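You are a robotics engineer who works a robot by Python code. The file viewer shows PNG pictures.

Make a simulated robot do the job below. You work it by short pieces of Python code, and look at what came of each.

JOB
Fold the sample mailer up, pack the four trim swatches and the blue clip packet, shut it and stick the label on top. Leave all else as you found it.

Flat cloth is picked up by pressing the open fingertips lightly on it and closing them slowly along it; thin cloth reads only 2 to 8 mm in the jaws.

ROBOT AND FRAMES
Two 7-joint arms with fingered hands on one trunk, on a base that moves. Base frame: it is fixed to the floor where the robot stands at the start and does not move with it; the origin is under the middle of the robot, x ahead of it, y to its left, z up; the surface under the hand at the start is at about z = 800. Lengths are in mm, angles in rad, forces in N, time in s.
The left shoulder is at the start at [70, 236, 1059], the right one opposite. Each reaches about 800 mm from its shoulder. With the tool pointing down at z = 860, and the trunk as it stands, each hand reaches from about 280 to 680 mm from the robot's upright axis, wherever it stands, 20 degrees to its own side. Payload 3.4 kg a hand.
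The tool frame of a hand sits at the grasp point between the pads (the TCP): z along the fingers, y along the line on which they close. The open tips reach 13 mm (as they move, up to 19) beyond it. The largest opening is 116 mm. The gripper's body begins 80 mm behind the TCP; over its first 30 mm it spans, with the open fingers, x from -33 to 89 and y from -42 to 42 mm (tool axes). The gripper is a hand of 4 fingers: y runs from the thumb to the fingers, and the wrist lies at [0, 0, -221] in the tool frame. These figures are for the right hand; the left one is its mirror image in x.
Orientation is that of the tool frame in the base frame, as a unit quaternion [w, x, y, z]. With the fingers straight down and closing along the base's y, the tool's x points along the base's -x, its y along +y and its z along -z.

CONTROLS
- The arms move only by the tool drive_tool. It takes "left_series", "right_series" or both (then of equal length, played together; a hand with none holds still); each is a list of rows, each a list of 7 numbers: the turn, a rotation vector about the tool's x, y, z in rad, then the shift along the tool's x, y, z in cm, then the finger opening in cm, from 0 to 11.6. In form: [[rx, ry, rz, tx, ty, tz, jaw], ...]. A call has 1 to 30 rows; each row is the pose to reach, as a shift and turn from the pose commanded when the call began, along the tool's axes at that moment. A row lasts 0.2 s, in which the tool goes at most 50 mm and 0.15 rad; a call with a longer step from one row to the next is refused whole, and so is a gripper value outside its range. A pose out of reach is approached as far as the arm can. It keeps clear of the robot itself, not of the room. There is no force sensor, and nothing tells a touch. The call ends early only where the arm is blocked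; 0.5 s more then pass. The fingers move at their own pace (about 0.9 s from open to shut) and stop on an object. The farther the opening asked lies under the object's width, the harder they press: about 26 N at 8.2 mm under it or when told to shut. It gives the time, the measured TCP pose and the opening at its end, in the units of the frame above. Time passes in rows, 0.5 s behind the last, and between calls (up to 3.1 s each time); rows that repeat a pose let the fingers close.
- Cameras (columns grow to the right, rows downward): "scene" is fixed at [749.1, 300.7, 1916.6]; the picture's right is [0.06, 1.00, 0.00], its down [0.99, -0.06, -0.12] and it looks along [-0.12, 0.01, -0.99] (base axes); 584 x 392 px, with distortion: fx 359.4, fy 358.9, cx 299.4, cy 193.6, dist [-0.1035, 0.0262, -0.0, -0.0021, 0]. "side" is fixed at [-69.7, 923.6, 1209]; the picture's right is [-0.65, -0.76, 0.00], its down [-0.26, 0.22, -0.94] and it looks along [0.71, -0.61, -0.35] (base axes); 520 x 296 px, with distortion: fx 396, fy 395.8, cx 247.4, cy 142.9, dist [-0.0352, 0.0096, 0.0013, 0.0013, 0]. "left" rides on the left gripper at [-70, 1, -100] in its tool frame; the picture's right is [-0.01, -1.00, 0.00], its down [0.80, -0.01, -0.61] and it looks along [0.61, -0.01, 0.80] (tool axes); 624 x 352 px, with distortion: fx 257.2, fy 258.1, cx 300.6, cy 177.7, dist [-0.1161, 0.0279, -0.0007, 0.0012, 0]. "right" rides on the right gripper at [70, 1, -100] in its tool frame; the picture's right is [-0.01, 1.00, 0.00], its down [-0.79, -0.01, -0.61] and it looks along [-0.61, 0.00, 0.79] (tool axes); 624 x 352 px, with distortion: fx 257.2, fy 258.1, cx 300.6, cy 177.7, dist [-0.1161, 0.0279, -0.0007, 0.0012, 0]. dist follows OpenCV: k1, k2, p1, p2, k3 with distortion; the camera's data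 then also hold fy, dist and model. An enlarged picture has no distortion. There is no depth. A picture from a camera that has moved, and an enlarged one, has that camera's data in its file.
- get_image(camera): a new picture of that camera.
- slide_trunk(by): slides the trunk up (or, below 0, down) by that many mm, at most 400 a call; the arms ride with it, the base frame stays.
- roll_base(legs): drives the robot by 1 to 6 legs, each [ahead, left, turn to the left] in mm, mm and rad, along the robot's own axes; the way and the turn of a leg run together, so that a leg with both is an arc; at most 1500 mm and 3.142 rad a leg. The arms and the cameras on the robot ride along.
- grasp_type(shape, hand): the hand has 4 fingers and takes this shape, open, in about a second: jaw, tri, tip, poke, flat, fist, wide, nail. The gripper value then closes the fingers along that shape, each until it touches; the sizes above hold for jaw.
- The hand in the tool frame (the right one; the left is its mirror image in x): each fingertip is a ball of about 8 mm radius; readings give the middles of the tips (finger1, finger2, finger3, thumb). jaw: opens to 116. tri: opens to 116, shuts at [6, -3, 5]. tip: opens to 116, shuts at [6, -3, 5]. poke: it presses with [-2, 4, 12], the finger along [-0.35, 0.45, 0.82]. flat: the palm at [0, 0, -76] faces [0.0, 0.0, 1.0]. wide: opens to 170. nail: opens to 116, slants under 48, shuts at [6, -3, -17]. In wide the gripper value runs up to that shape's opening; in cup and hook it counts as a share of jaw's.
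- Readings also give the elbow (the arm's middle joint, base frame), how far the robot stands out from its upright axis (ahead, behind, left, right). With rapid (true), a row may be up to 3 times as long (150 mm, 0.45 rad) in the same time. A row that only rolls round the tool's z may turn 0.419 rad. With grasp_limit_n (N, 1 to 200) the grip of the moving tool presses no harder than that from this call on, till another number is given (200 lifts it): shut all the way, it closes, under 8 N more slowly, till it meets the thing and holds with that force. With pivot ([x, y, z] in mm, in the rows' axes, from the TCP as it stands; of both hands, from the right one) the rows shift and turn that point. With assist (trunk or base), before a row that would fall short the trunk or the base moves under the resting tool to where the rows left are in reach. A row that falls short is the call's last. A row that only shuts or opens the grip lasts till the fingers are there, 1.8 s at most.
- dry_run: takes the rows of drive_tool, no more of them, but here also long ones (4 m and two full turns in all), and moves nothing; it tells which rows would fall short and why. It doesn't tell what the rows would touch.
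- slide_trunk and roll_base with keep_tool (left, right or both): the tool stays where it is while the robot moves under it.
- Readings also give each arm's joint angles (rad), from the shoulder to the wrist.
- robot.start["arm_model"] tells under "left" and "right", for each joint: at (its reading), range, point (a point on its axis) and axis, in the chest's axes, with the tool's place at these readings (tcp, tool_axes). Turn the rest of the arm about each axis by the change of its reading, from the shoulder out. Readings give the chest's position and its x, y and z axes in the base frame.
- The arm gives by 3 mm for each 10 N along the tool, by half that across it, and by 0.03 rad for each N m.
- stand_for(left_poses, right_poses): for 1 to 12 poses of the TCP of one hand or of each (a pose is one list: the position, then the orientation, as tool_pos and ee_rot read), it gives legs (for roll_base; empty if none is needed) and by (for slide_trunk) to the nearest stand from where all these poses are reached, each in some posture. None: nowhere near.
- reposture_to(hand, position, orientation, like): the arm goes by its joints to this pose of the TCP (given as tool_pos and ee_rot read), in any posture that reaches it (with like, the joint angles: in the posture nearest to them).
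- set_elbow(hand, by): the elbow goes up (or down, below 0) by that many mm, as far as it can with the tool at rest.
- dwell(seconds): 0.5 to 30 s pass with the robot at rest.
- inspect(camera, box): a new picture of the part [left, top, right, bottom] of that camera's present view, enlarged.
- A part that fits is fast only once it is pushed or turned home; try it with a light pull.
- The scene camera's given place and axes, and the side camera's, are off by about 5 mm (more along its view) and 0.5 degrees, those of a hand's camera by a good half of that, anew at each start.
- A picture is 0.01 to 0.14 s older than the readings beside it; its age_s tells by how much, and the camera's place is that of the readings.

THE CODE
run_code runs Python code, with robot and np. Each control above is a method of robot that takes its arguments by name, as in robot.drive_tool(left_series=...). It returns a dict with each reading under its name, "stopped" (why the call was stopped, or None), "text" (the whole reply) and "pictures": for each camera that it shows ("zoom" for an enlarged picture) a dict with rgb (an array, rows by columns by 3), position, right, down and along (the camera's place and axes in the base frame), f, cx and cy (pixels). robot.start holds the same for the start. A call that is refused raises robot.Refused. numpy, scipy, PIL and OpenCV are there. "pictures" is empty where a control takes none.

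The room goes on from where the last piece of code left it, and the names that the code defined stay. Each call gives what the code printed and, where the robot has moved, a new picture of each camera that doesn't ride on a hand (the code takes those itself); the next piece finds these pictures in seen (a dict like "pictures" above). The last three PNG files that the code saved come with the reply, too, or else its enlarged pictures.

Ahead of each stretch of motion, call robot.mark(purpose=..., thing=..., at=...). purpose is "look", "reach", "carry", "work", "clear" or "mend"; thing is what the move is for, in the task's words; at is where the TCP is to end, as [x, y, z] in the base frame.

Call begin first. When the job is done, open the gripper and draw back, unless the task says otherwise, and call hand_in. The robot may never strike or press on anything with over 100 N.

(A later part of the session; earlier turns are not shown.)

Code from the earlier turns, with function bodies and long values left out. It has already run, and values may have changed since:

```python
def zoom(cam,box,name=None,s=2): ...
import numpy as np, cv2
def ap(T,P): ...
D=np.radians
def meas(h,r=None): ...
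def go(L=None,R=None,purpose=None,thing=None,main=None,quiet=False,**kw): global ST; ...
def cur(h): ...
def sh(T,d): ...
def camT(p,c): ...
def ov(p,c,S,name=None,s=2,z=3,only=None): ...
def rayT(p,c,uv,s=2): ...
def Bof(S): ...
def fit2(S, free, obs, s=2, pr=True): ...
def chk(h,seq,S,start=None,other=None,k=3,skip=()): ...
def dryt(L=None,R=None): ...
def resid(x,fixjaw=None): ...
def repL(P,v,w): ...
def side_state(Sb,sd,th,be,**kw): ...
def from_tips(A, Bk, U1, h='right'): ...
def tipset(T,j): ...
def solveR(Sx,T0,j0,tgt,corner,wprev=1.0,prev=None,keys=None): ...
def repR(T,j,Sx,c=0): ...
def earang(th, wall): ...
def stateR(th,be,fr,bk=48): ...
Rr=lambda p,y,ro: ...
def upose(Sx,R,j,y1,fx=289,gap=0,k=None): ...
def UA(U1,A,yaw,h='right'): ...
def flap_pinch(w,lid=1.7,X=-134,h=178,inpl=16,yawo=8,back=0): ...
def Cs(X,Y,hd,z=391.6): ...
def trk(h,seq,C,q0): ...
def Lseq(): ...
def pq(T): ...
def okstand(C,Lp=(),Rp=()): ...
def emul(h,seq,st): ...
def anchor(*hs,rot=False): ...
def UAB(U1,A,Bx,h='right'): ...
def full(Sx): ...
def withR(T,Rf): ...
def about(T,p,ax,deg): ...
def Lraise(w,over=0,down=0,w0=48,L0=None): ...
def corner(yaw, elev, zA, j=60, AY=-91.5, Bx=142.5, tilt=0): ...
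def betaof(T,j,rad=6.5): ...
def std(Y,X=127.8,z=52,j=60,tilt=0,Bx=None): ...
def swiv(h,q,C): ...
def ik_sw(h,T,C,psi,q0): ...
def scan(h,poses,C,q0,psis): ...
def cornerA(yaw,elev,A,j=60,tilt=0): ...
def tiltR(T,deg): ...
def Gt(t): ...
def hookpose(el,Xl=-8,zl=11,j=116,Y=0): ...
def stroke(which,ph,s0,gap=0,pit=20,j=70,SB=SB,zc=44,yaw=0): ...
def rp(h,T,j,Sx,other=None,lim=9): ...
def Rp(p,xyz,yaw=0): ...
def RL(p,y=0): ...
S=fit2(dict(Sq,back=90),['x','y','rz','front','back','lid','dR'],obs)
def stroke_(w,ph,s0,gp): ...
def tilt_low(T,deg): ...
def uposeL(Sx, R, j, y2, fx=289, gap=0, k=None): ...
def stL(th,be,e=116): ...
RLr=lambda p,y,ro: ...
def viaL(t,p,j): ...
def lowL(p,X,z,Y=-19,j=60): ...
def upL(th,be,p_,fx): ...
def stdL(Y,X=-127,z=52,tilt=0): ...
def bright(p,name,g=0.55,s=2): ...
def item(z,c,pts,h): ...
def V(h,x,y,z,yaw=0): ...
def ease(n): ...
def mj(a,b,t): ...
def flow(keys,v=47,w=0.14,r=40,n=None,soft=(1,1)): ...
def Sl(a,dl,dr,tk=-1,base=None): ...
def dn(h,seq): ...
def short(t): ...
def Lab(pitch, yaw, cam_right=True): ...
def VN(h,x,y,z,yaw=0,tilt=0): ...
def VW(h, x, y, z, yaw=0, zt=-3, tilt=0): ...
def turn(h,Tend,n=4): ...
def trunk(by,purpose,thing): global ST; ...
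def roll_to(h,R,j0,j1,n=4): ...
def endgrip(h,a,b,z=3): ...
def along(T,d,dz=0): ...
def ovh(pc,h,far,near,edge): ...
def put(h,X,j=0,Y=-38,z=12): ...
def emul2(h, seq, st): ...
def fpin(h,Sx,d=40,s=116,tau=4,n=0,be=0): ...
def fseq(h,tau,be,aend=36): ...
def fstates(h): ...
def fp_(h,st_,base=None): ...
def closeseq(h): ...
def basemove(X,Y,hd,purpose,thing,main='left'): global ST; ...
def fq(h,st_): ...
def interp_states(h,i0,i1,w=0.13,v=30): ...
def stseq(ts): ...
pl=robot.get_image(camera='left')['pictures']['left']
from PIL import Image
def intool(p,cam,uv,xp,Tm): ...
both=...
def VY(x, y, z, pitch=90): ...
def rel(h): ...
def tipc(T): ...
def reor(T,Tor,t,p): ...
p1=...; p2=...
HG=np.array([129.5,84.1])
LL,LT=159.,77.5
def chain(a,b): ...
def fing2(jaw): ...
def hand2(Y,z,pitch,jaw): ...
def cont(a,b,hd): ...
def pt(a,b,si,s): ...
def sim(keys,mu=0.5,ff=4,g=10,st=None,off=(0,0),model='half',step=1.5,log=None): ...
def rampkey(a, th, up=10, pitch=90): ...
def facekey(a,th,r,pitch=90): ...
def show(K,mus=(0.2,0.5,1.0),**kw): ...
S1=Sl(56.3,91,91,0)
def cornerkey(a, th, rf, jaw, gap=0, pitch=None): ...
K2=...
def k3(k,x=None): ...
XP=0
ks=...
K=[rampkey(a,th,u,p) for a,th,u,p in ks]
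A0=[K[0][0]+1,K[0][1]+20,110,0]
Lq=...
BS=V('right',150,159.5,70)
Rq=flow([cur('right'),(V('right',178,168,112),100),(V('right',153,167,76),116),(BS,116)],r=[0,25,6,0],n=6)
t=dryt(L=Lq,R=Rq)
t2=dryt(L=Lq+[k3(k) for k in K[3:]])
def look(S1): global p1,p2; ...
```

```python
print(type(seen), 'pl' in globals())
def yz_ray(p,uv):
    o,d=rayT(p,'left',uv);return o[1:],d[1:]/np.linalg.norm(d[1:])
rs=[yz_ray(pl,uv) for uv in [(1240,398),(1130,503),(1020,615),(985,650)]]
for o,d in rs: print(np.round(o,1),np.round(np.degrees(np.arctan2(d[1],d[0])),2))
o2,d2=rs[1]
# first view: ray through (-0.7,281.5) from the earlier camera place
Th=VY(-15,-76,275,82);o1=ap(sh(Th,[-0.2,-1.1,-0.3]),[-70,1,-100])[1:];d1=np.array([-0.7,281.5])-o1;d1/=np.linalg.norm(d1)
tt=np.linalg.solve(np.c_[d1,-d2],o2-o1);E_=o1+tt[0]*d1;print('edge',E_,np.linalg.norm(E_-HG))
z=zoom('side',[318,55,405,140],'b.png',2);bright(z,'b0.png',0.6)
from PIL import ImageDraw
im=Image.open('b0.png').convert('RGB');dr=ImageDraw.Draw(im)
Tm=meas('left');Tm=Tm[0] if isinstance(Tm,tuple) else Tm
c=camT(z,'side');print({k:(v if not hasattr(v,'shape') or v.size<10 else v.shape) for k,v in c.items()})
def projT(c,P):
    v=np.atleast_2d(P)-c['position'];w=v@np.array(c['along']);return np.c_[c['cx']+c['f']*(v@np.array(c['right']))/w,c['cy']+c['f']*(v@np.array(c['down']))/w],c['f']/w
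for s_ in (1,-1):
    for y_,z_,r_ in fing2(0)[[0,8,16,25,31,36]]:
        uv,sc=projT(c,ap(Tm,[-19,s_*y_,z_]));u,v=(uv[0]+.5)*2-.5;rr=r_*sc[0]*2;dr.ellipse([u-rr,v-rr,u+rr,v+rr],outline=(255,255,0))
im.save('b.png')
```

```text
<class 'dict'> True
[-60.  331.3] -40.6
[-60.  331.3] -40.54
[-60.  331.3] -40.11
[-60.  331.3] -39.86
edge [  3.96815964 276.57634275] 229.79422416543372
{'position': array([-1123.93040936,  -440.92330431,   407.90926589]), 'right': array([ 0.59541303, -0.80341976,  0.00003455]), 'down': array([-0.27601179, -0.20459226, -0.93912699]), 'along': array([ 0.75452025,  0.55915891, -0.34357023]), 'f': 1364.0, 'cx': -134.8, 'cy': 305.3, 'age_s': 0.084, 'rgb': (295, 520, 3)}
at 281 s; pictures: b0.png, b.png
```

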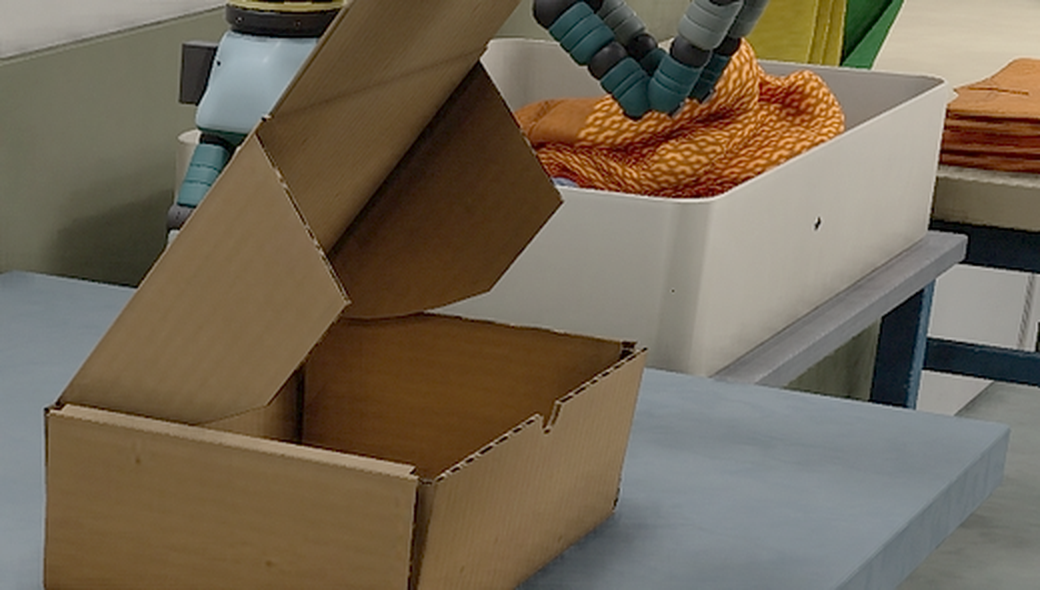

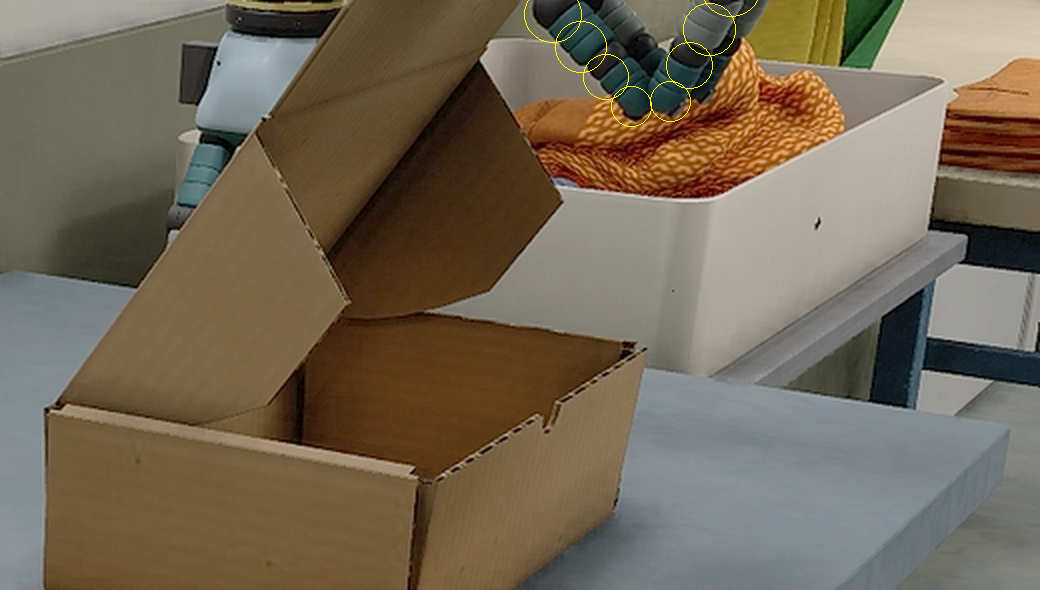

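```python
def fing2(jaw):
    ty=np.interp(jaw,[0,10,116],[6.5,13,66]);ky=np.interp(jaw,[0,80,116],[35.5,51,52]);kz=np.interp(jaw,[0,80,116],[-38,-47,-45])
    t=np.linspace(0,1,26)[:,None]
    a=np.array([ty,4.5,8])*(1-t)+np.array([ky,kz,9.3])*t
    t=np.linspace(0,1,12)[1:,None]
    b=np.array([ky,kz,9.3])*(1-t)+np.array([25,-78,10])*t
    return np.r_[a,b]
LT=76.
def rampP(E,up,pitch):
    P,R=hand2(0,0,pitch,0)[1];u=(P[25]-P[0]);u/=np.linalg.norm(u);nv=np.array([u[1],-u[0]])
    p=E-(P[0]+u*up+nv*(8+1.3*up/50+1.5));return [p[0],p[1],pitch,0]
def rampkey(a,th,up=10,pitch=90): return rampP(chain(a,a-th)[1],up,pitch)
def pol(R,ps): return HG+R*np.array([-np.cos(D(ps)),np.sin(D(ps))])
# old path in the corrected model, with the measured tracking offset
show([A0]+K[:3],mus=(0.5,),off=(-2,-1.3),st=(56.5,56.5,58.5,0))
Kn=[rampP(pol(243,60),20,112),rampP(pol(231,54.5),20,112),rampP(pol(227,46),20,110)]+[rampkey(*k) for k in [(51,42,20,102),(48,58,19,94),(45,75,17,87),(44,92,14,79),(43,106,12,68),(42,117,12,59)]]
print(np.round(Kn))
rad=np.array([-np.cos(D(54)),np.sin(D(54))])
for e in (-6,-3,0,3,6): show(Kn,mus=(0.25,0.8),off=tuple(np.round(rad*e,1)),st=(56.5,56.5,58.5,0))
```

```text
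0.5 {'off': (-2, -1.3), 'st': (56.5, 56.5, 58.5, 0)} 57,1  | 58,1  | 58,1 
[[-20. 294. 112.   0.]
 [-33. 271. 112.   0.]
 [-57. 246. 110.   0.]
 [-73. 214. 102.   0.]
 [-78. 180.  94.   0.]
 [-73. 148.  87.   0.]
 [-57. 127.  79.   0.]
 [-39. 112.  68.   0.]
 [-24. 102.  59.   0.]]
0.25 {'off': (np.float64(3.5), np.float64(-4.9)), 'st': (56.5, 56.5, 58.5, 0)} 63,34 tB76/4:0.6 | 55,39 tB76/4:0.47 | 48,46 tB76/3:0.47 | 44,61 tB76/2:0.52 | 40,77 tB76/2:0.57 | 39,94 tB76/1:0.63 | 38,109 tB76/0:0.72 | 36,121 tB74/2:0.81
0.8 {'off': (np.float64(3.5), np.float64(-4.9)), 'st': (56.5, 56.5, 58.5, 0)} 63,34 tB76/4:0.58 | 55,39 tB76/4:0.49 | 49,46 tB76/4:0.46 | 44,61 tB76/3:0.51 | 41,77 tB76/2:0.55 | 40,94 tB76/2:0.63 | 38,109 tB76/1:0.74 | 36,121 tB74/1:1.51
0.25 {'off': (np.float64(1.8), np.float64(-2.4)), 'st': (56.5, 56.5, 58.5, 0)} 63,29 tB76/7:0.64 | 56,36 tB76/7:0.49 | 50,44 tB76/6:0.45 | 46,59 tB76/6:0.5 | 43,76 tB76/5:0.56 | 42,93 tB76/4:0.63 | 41,108 tB76/4:0.71 | 40,119 tB76/4:0.78
0.8 {'off': (np.float64(1.8), np.float64(-2.4)), 'st': (56.5, 56.5, 58.5, 0)} 63,29 tB76/7:0.64 | 56,36 tB76/7:0.47 | 50,44 tB76/7:0.46 | 46,59 tB76/6:0.51 | 43,76 tB76/5:0.55 | 42,93 tB76/5:0.64 | 41,108 tB76/4:0.71 | 39,119 tB76/3:0.76
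0.25 {'off': (np.float64(-0.0), np.float64(0.0)), 'st': (56.5, 56.5, 58.5, 0)} 62,22 tB76/10:0.69 | 57,32 tB76/10:0.47 | 51,42 tB76/10:0.46 | 48,58 tB76/9:0.49 | 45,75 tB76/8:0.55 | 44,92 tB76/8:0.62 | 44,106 tB76/7:0.68 | 55,74 tB76/34:0.23
0.8 {'off': (np.float64(-0.0), np.float64(0.0)), 'st': (56.5, 56.5, 58.5, 0)} 62,22 tB76/10:0.69 | 57,32 tB76/10:0.46 | 51,42 tB76/10:0.47 | 48,58 tB76/9:0.52 | 45,75 tB76/8:0.56 | 45,92 tB76/8:0.64 | 44,106 tB76/7:0.69 | 42,117 tB76/6:0.72
0.25 {'off': (np.float64(-1.8), np.float64(2.4)), 'st': (56.5, 56.5, 58.5, 0)} 60,11 tB76/13:0.98 | 57,28 tB76/13:0.45 | 52,39 tB76/13:0.46 | 49,56 tB76/12:0.51 | 47,73 tB76/11:0.56 | 47,90 tB76/11:0.63 | 47,104 tB76/11:0.66 | 55,71 tB76/34:0.22
0.8 {'off': (np.float64(-1.8), np.float64(2.4)), 'st': (56.5, 56.5, 58.5, 0)} 60,11 tB76/14:0.99 | 57,28 tB76/13:0.45 | 52,39 tB76/13:0.46 | 49,55 tB76/12:0.53 | 47,73 tB76/11:0.57 | 47,90 tB76/11:0.6 | 46,104 tB76/10:0.66 | 45,114 tB76/9:0.7
0.25 {'off': (np.float64(-3.5), np.float64(4.9)), 'st': (56.5, 56.5, 58.5, 0)} 57,1  | 59,24 tB76/19:0.46 | 54,36 tB76/19:0.46 | 52,54 tB76/18:0.51 | 51,72 tB76/18:0.57 | 51,88 tB76/17:0.61 | 51,100 tB76/16:0.69 | 56,53 
0.8 {'off': (np.float64(-3.5), np.float64(4.9)), 'st': (56.5, 56.5, 58.5, 0)} 57,1  | 59,24 tB76/19:0.47 | 54,36 tB76/19:0.47 | 52,54 tB76/18:0.51 | 51,72 tB76/17:0.57 | 51,88 tB76/17:0.64 | 51,100 tB76/16:0.66 | 50,110 tB76/15:0.64
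at 281 s; pictures: none, as the robot has not moved
```

```python
Kn=[rampP(pol(242,59.5),20,111),rampP(pol(231,53.7),20,111),rampP(pol(226.5,46.5),20,109)]+[rampkey(*k) for k in [(51,42,20,102),(48,58,19,94),(45,75,17,87),(44,92,14,79),(43,106,12,68),(42,117,12,59)]]
up_=[[-82,222,103,0],[-76,256,106,0],[-52,286,109,0],[-30,297,111,0]]
show(up_+Kn[:4],mus=(0.5,),st=(56.5,56.5,58.5,0))
for e in (-5,5): show(up_+Kn[:4],mus=(0.5,),off=tuple(np.round(rad*e,1)),st=(56.5,56.5,58.5,0))
mid=lambda a,b,t=0.5:list(np.array(a)*(1-t)+np.array(b)*t)
Lq=[k3(mid(up_[0],up_[1],0.55)),k3([-68,268,107,0]),k3([-42,293,110,0]),k3([-25,296,111,0]),k3(Kn[0]),k3(mid(Kn[0],Kn[1])),k3(Kn[1]),k3(mid(Kn[1],Kn[2])),k3(Kn[2]),k3(mid(Kn[2],Kn[3],0.6)),k3(Kn[3])]
t=dryt(L=Lq);print(t)
if 'every row' in t:
    go(L=Lq,purpose='mend',thing='tuck flap of the sample mailer',main='left')
    look(Sl(51,91,91,42))
```

```text
0.5 {'st': (56.5, 56.5, 58.5, 0)} 57,1  | 58,1  | 58,1  | 58,1  | 63,23 tB76/14:0.7 | 60,35 tB76/14:0.52 | 54,44 tB76/14:0.47
0.5 {'off': (np.float64(2.9), np.float64(-4.0)), 'st': (56.5, 56.5, 58.5, 0)} 57,1  | 58,1  | 58,1  | 58,1  | 64,33 tB76/9:0.6 | 59,41 tB76/9:0.52 | 52,48 tB76/9:0.48
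0.5 {'off': (np.float64(-2.9), np.float64(4.0)), 'st': (56.5, 56.5, 58.5, 0)} 57,1  | 58,1  | 58,1  | 58,1  | 58,1  | 60,2  | 60,2 
every row is in reach
t 283.5 rows 11
left at [ -2.  -75.4 222.4] off [-2.  -3.   3.7] 0.012 gap 0.2 q [ 1.55 -0.02 -1.5   1.36  1.73 -1.67 -1.75] tips [[-19, 7, 4], [19, 8, 5], [19, -3, 4], [-18, -4, 4]]
right at [150.7 161.6  78. ] off [0.7 2.1 3. ] 0.011 gap 115.9 q [ 1.12  0.28 -0.86  0.65 -2.28  1.53  1.8 ] tips [[20, 64, 5], [-19, 66, 5], [-19, -66, 5], [18, -65, 5]]
at 284 s; pictures: scene, side, c.png, a.png, b.png
```

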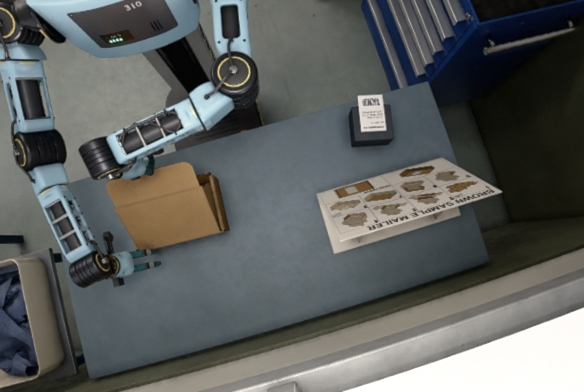

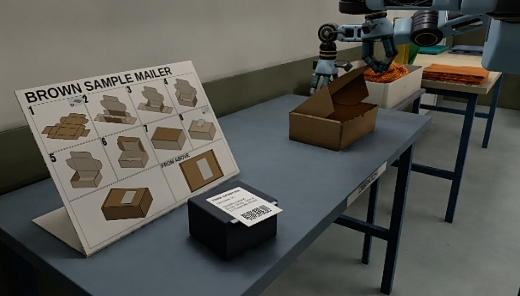

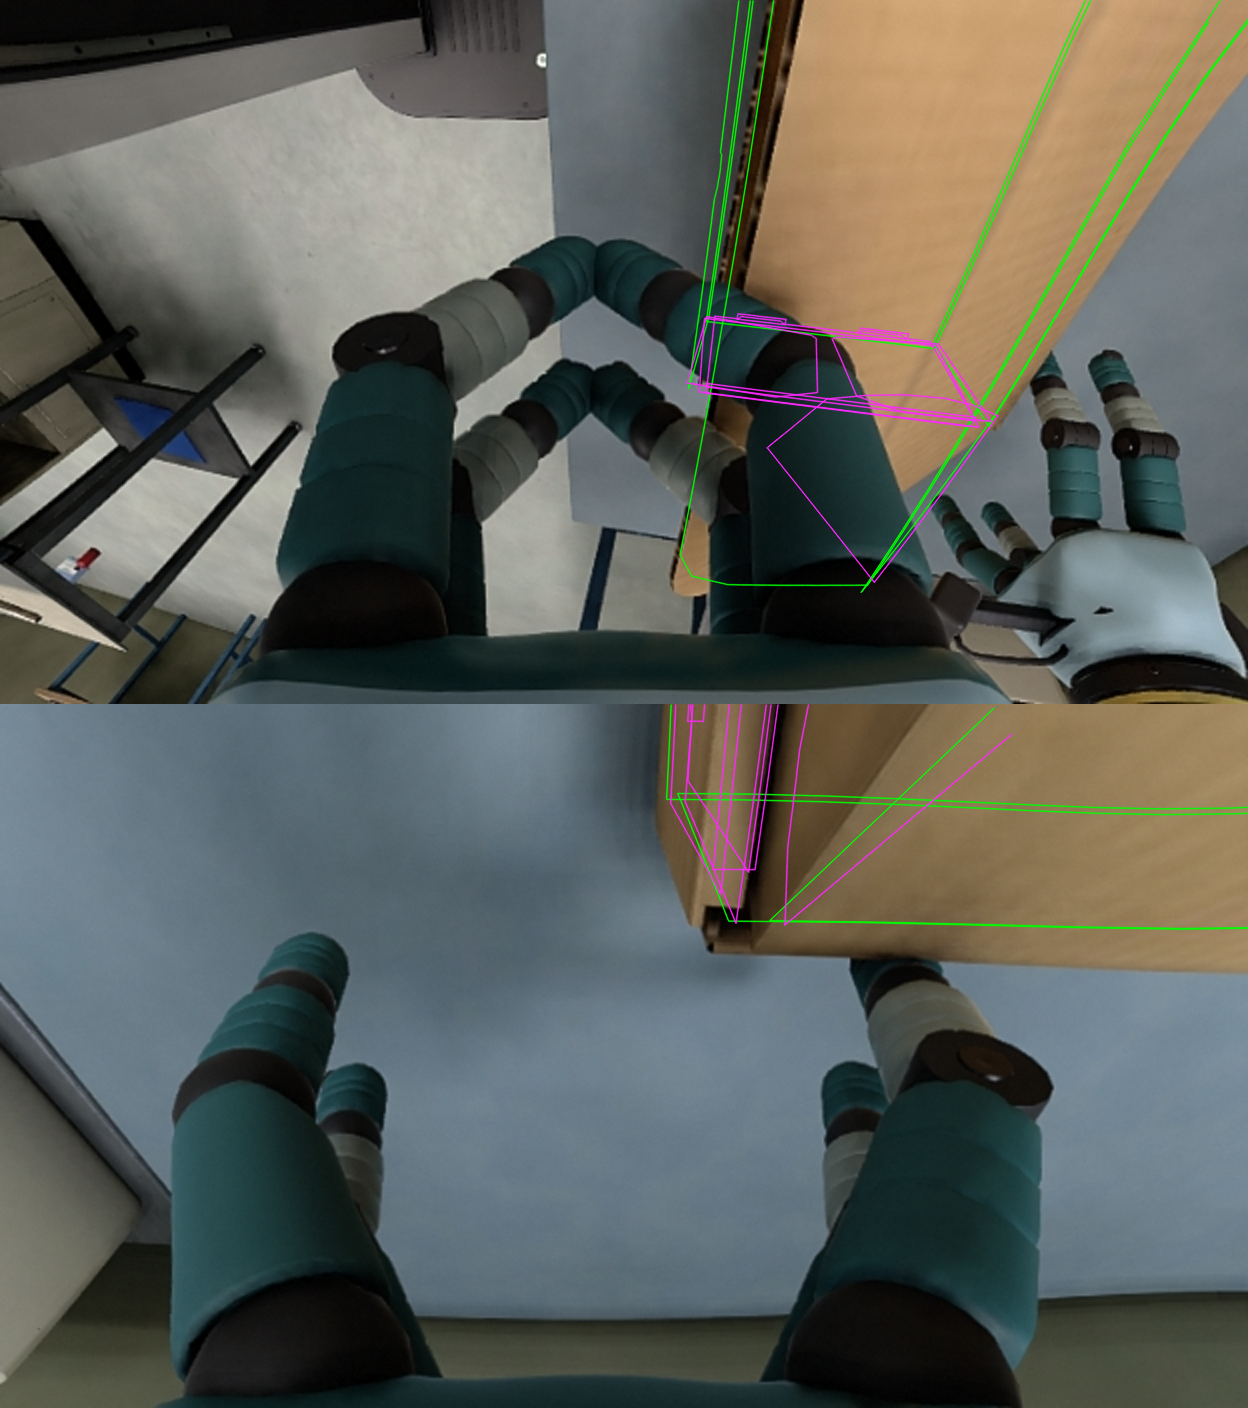

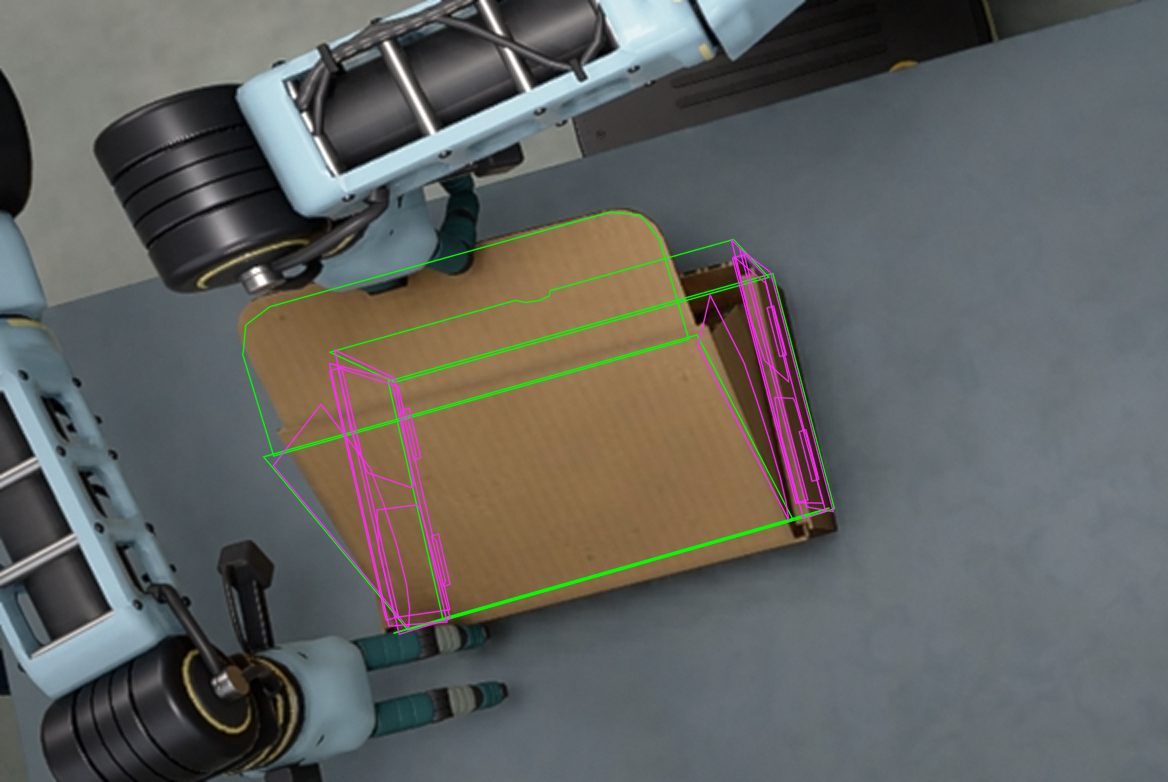

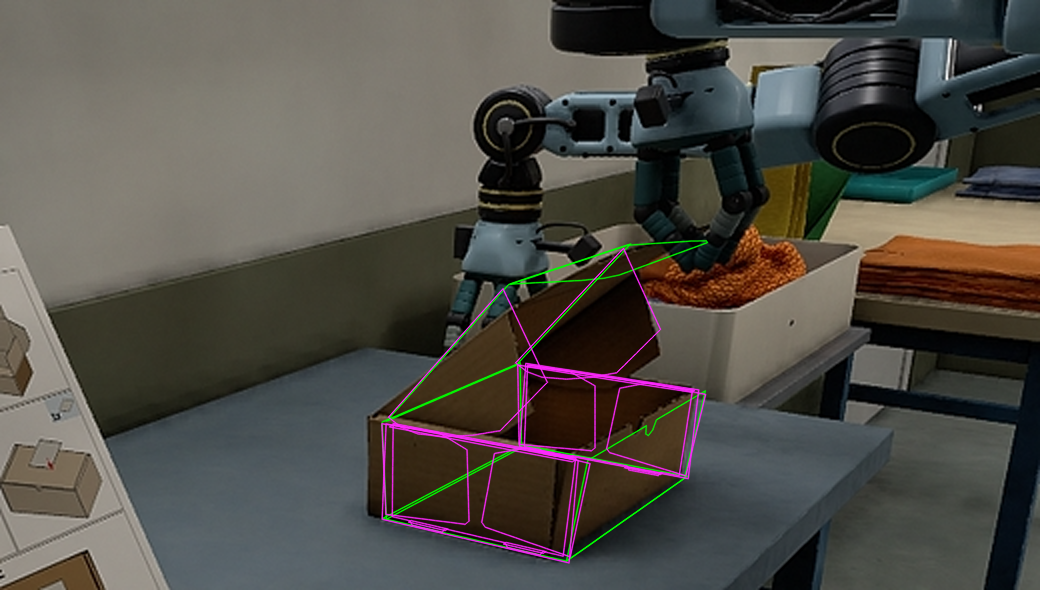

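```python
z1=zoom('scene',[95,150,245,262],'a.png',2);bright(z1,'a.png',0.7)
z2=zoom('side',[275,55,395,160],'b.png',2);bright(z2,'b.png',0.6)
```

```text
at 284 s; pictures: a.png, b.png
```

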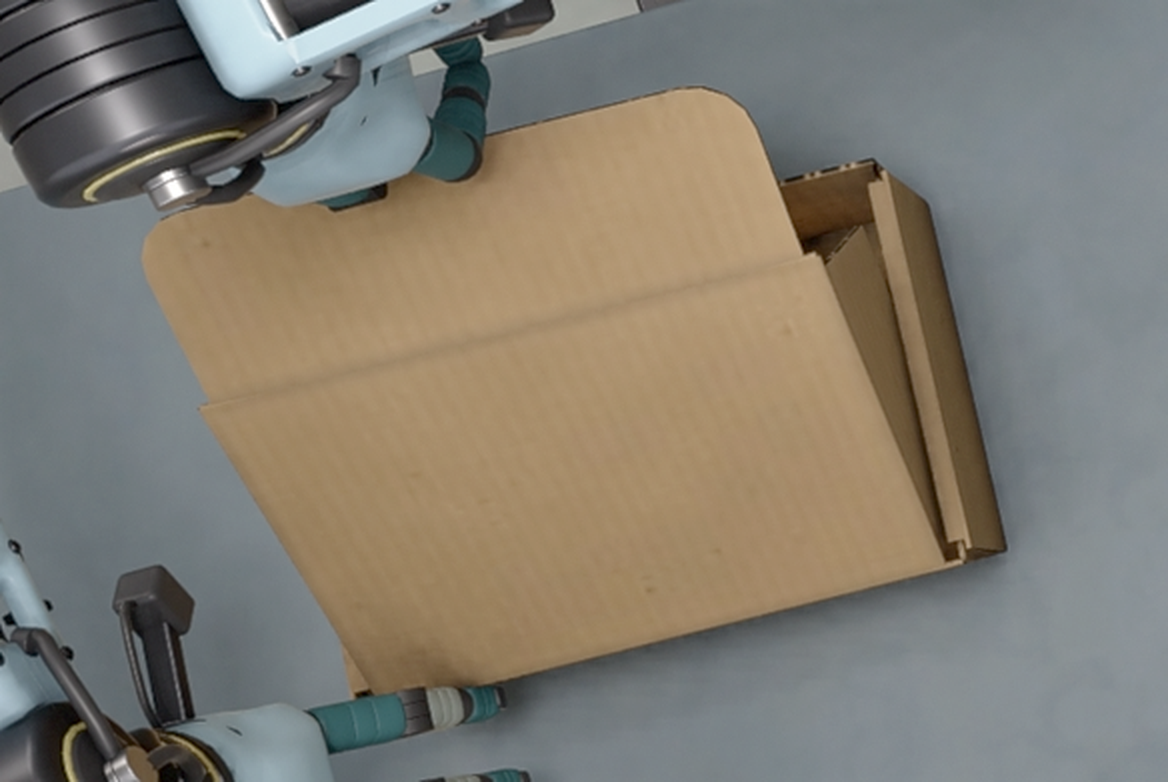

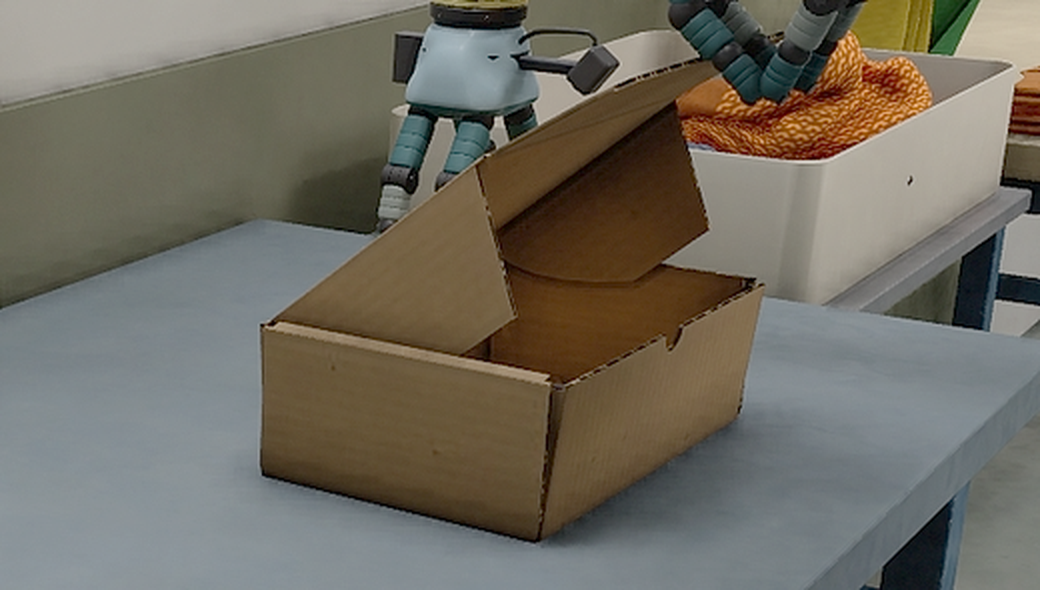

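```python
obs=[(z1,'scene','lid',120,323.5,0,(202,407)),(z1,'scene','lid',-120,323.5,0,(817,253)),(z1,'scene','base',-131.5,81.5,0,(1005,550)),(z1,'scene','front',-128,-165,0,(875,158)),(z1,'scene','back',-128,164.5,0,(963,562)),(z1,'scene','back',128,164.5,0,(354,697)),
(z2,'side','base',-131.5,81.5,0,(262,475)),(z2,'side','base',-131.5,-81.5,0,(540,541)),(z2,'side','base',131.5,-81.5,0,(741,412)),(z2,'side','lid',-120,323.5,0,(484,157)),(z2,'side','front',128,-165,0,(765,285)),(z2,'side','front',-128,-165,0,(567,385)),(z2,'side','tuck',-94,401,0,(618,82)),(z1,'scene','tuck',-94,401,0,(692,86))]
S2=fit2(Sl(42,91,91,8),['x','y','rz','lid','tuck','back','front'],obs)
ov(z1,'scene',S2,'a.png',2);ov(z2,'side',S2,'b.png',2);both(S2)
rd=robot.dry_run(left_series=[[0,0,0,0,0,0,0]])
print(rd['text'][:1500])
```

```text
{'x': -2.4, 'y': 48.1, 'rz': -2.9, 'lid': 52.8, 'tuck': 7.2, 'back': 85.9, 'front': 86.0} err [2.1 2.  0.3 1.1 1.1 5.1 1.8 4.5 5.5 1.2 1.9 2.  8.5 3.2]
every row is in reach
left fingertips at the last pose, as now bent (base frame): [[520.0, -69.0, 1016.0], [528.0, -106.0, 1016.0], [539.0, -103.0, 1015.0], [531.0, -67.0, 1015.0]]
at 284 s; pictures: scene, side, c1.png, c2.png, c.png
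```

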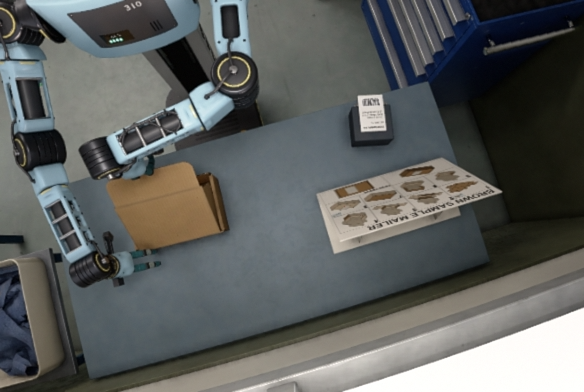

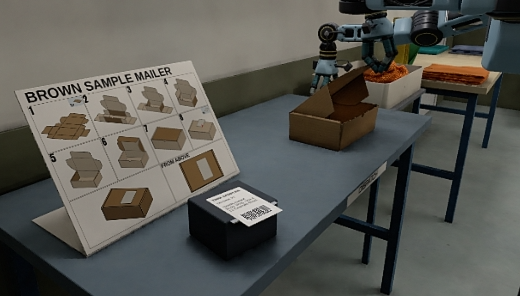

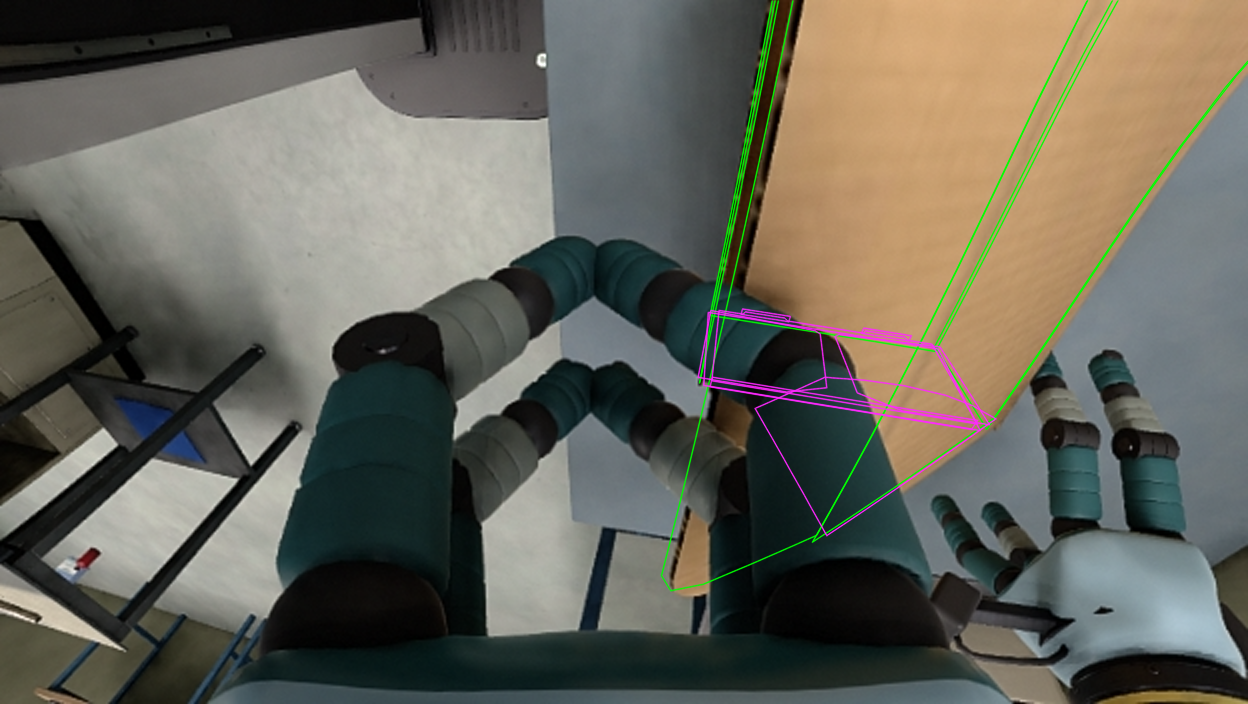

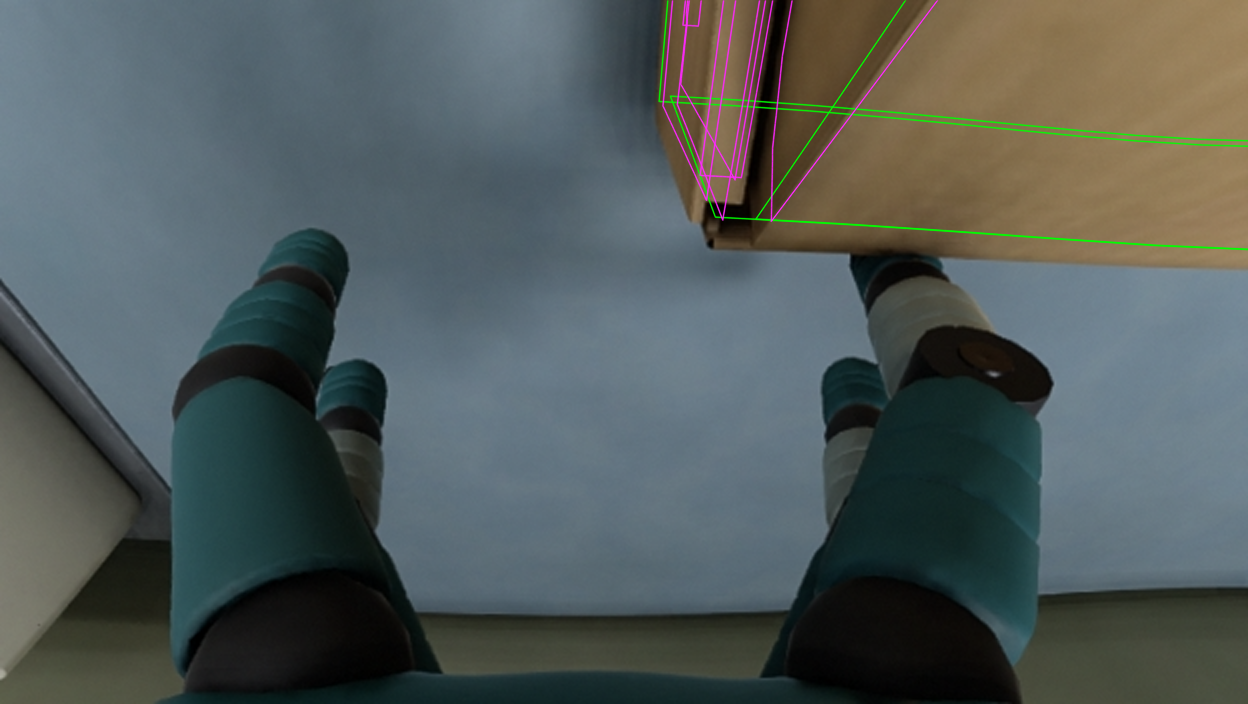

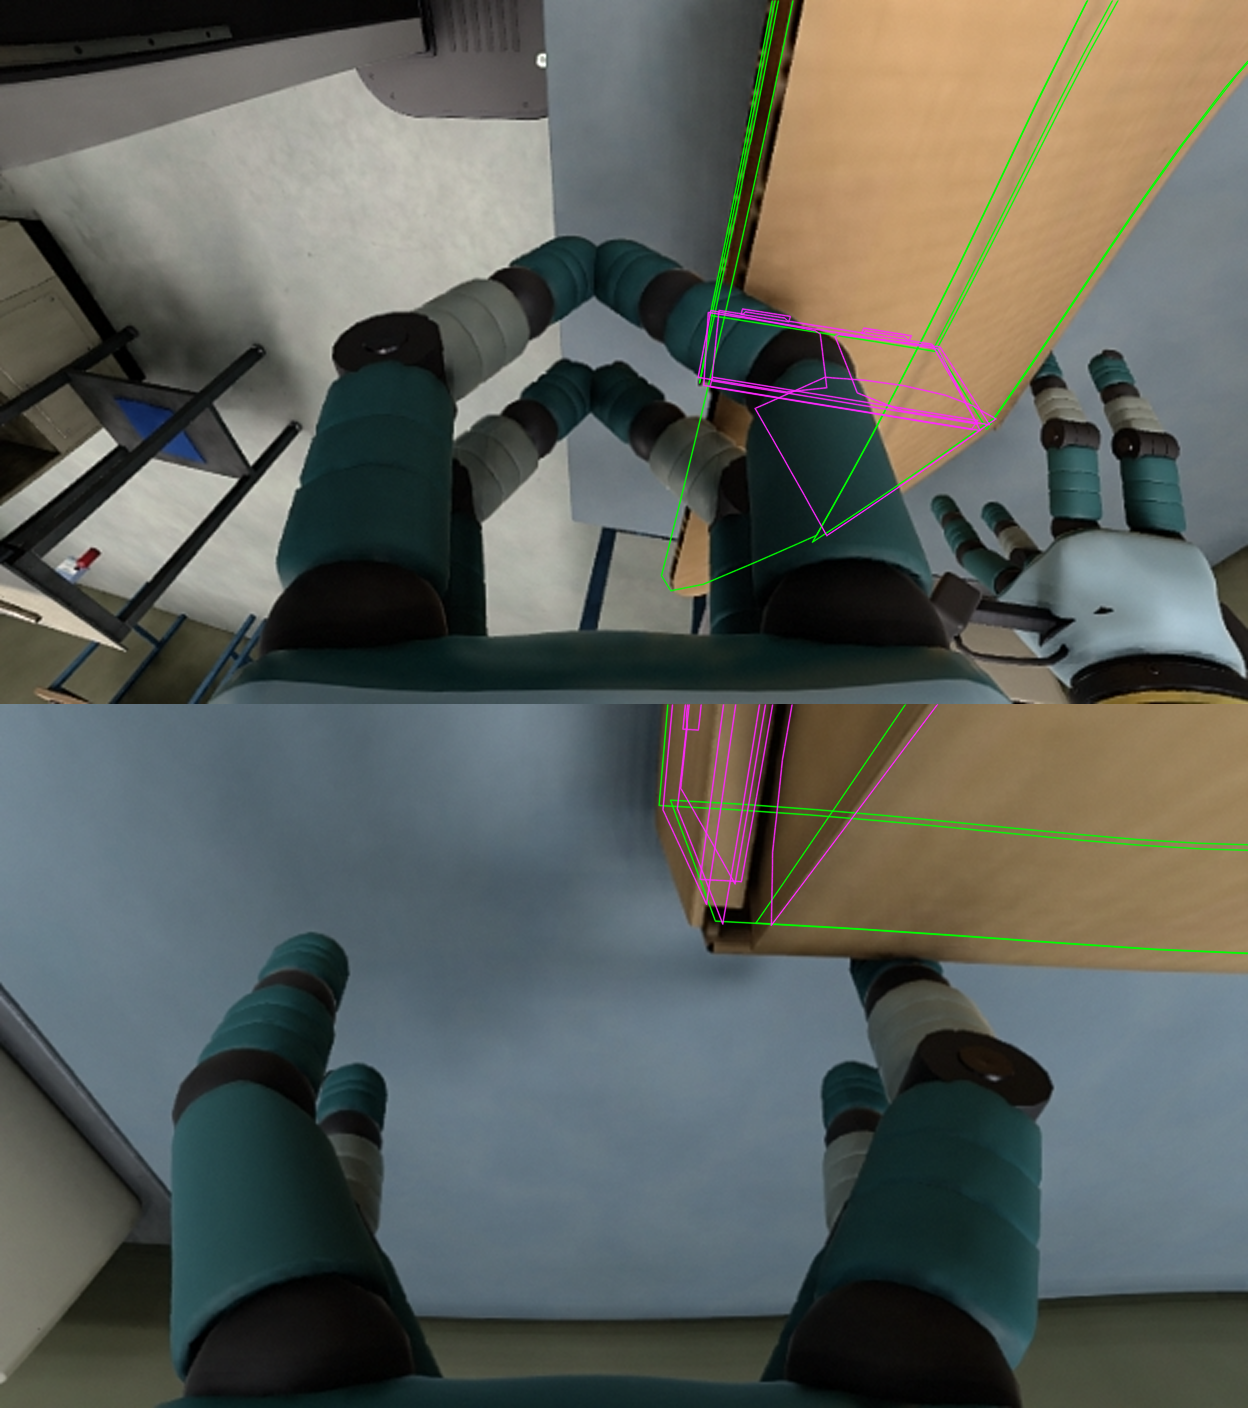

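```python
HG=np.array([136.,84.1])
ka=Kn[3];kb=rampkey(46,58,20,96)
print(np.round(ka),np.round(kb))
Lq=[k3([-69.5,210.5,102,0],4),k3([-66.5,204,101.5,0],8),k3([-68,192,99,0],11),k3(kb,12)]
t=dryt(L=Lq);print(t)
if 'every row' in t:
    go(L=Lq,purpose='work',thing='tuck flap of the sample mailer',main='left')
    Sb=dict(S,x=-2.4,y=47,rz=-2.5)
    look(Sl(46,91,91,58,base=Sb))
```

```text
[-73. 214. 102.   0.] [-76. 174.  96.   0.]
every row is in reach
t 284.9 rows 4
left at [ 12.5 -76.7 181.2] off [ 0.5 -1.3  2.1] 0.008 gap 0.2 q [ 1.53 -0.05 -1.6   1.41  1.63 -1.55 -1.69] tips [[-18, 8, 4], [18, 10, 6], [18, -1, 3], [-19, -2, 4]]
right at [151.8 161.8  75.4] off [1.8 2.3 0.4] 0.008 gap 115.9 q [ 1.12  0.29 -0.86  0.67 -2.28  1.54  1.81] tips [[19, 67, 3], [-19, 66, 5], [-19, -66, 5], [18, -65, 5]]
at 285 s; pictures: scene, side, c.png, a.png, b.png
```

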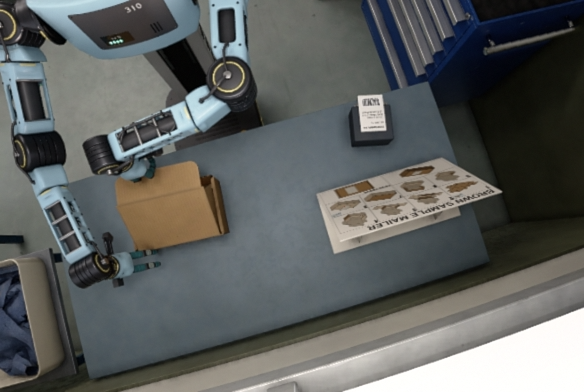

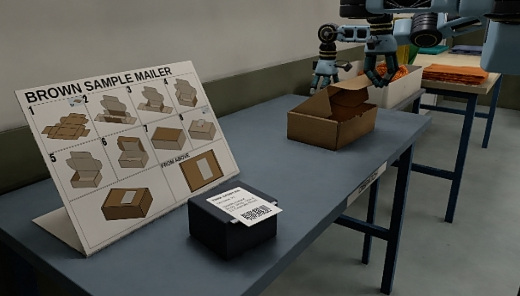

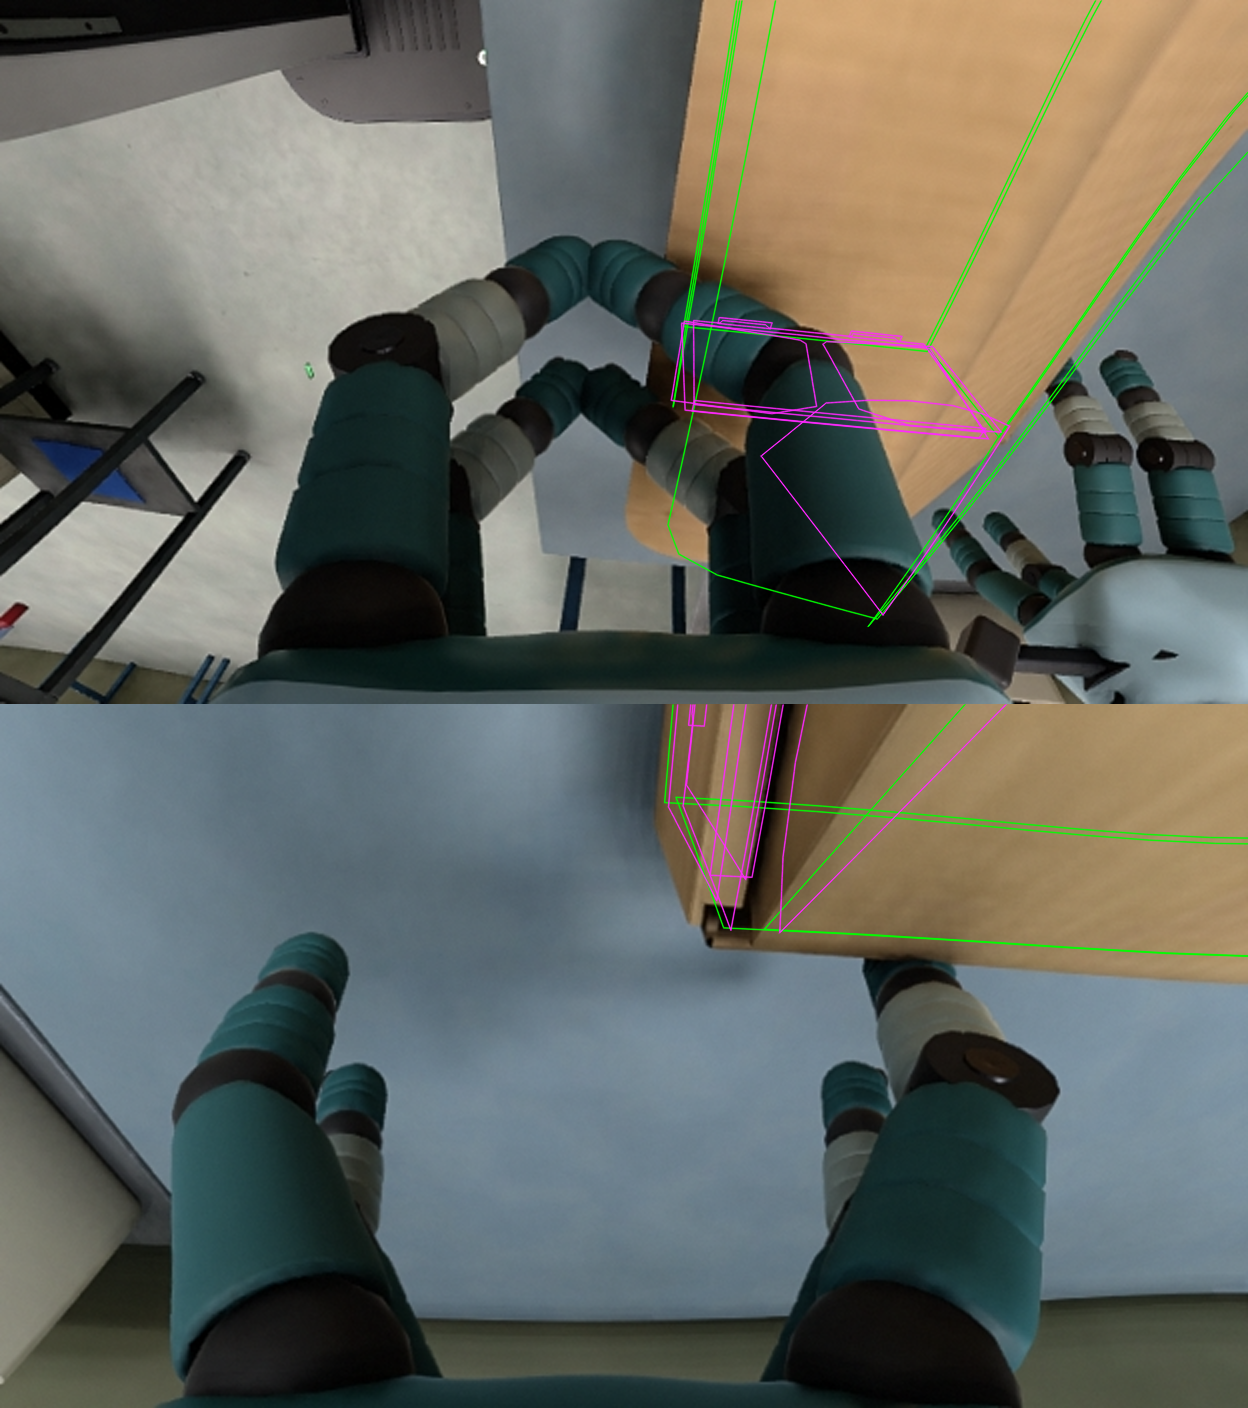

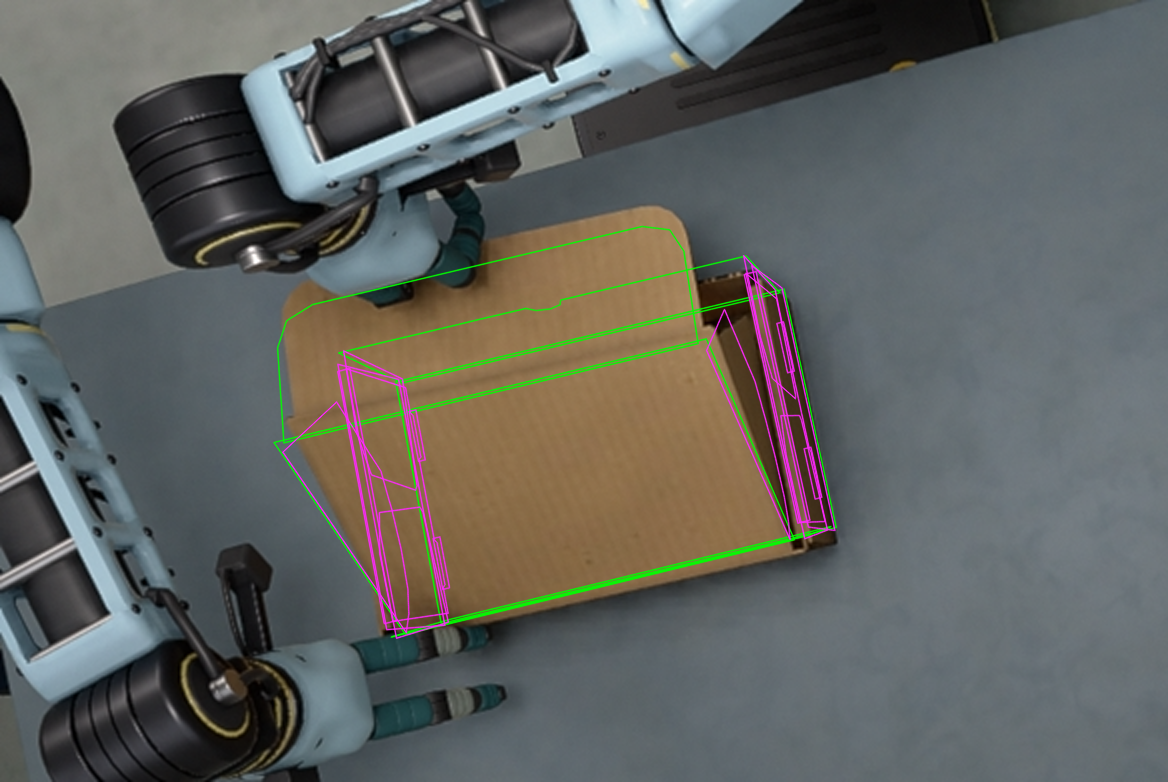

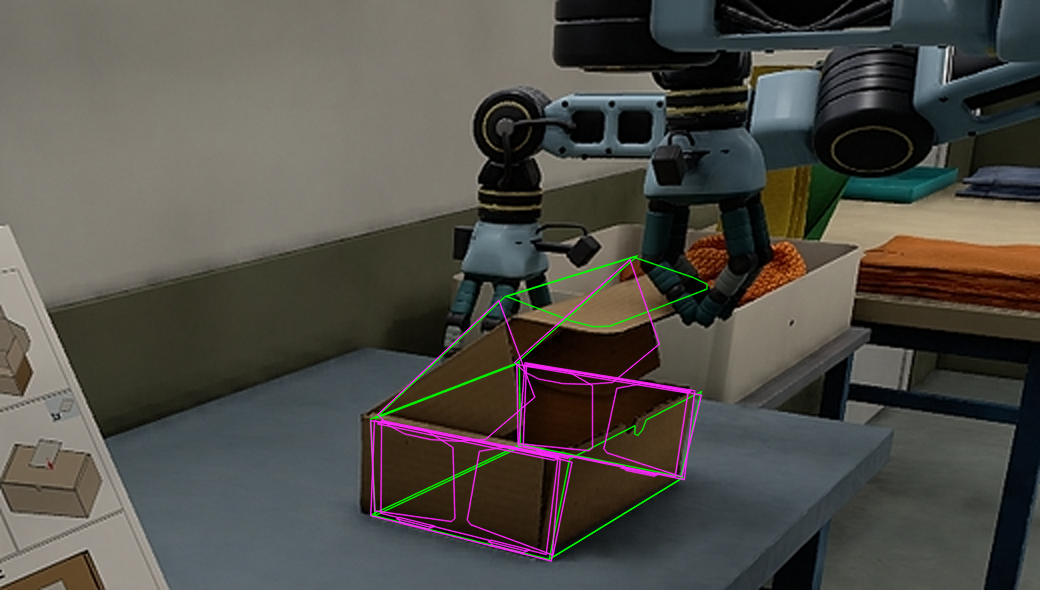

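```python
z1=zoom('scene',[95,150,245,262],'a.png',2);bright(z1,'a.png',0.7)
z2=zoom('side',[275,55,395,160],'b.png',2);bright(z2,'b.png',0.6)
```

```text
at 285 s; pictures: a.png, b.png
```

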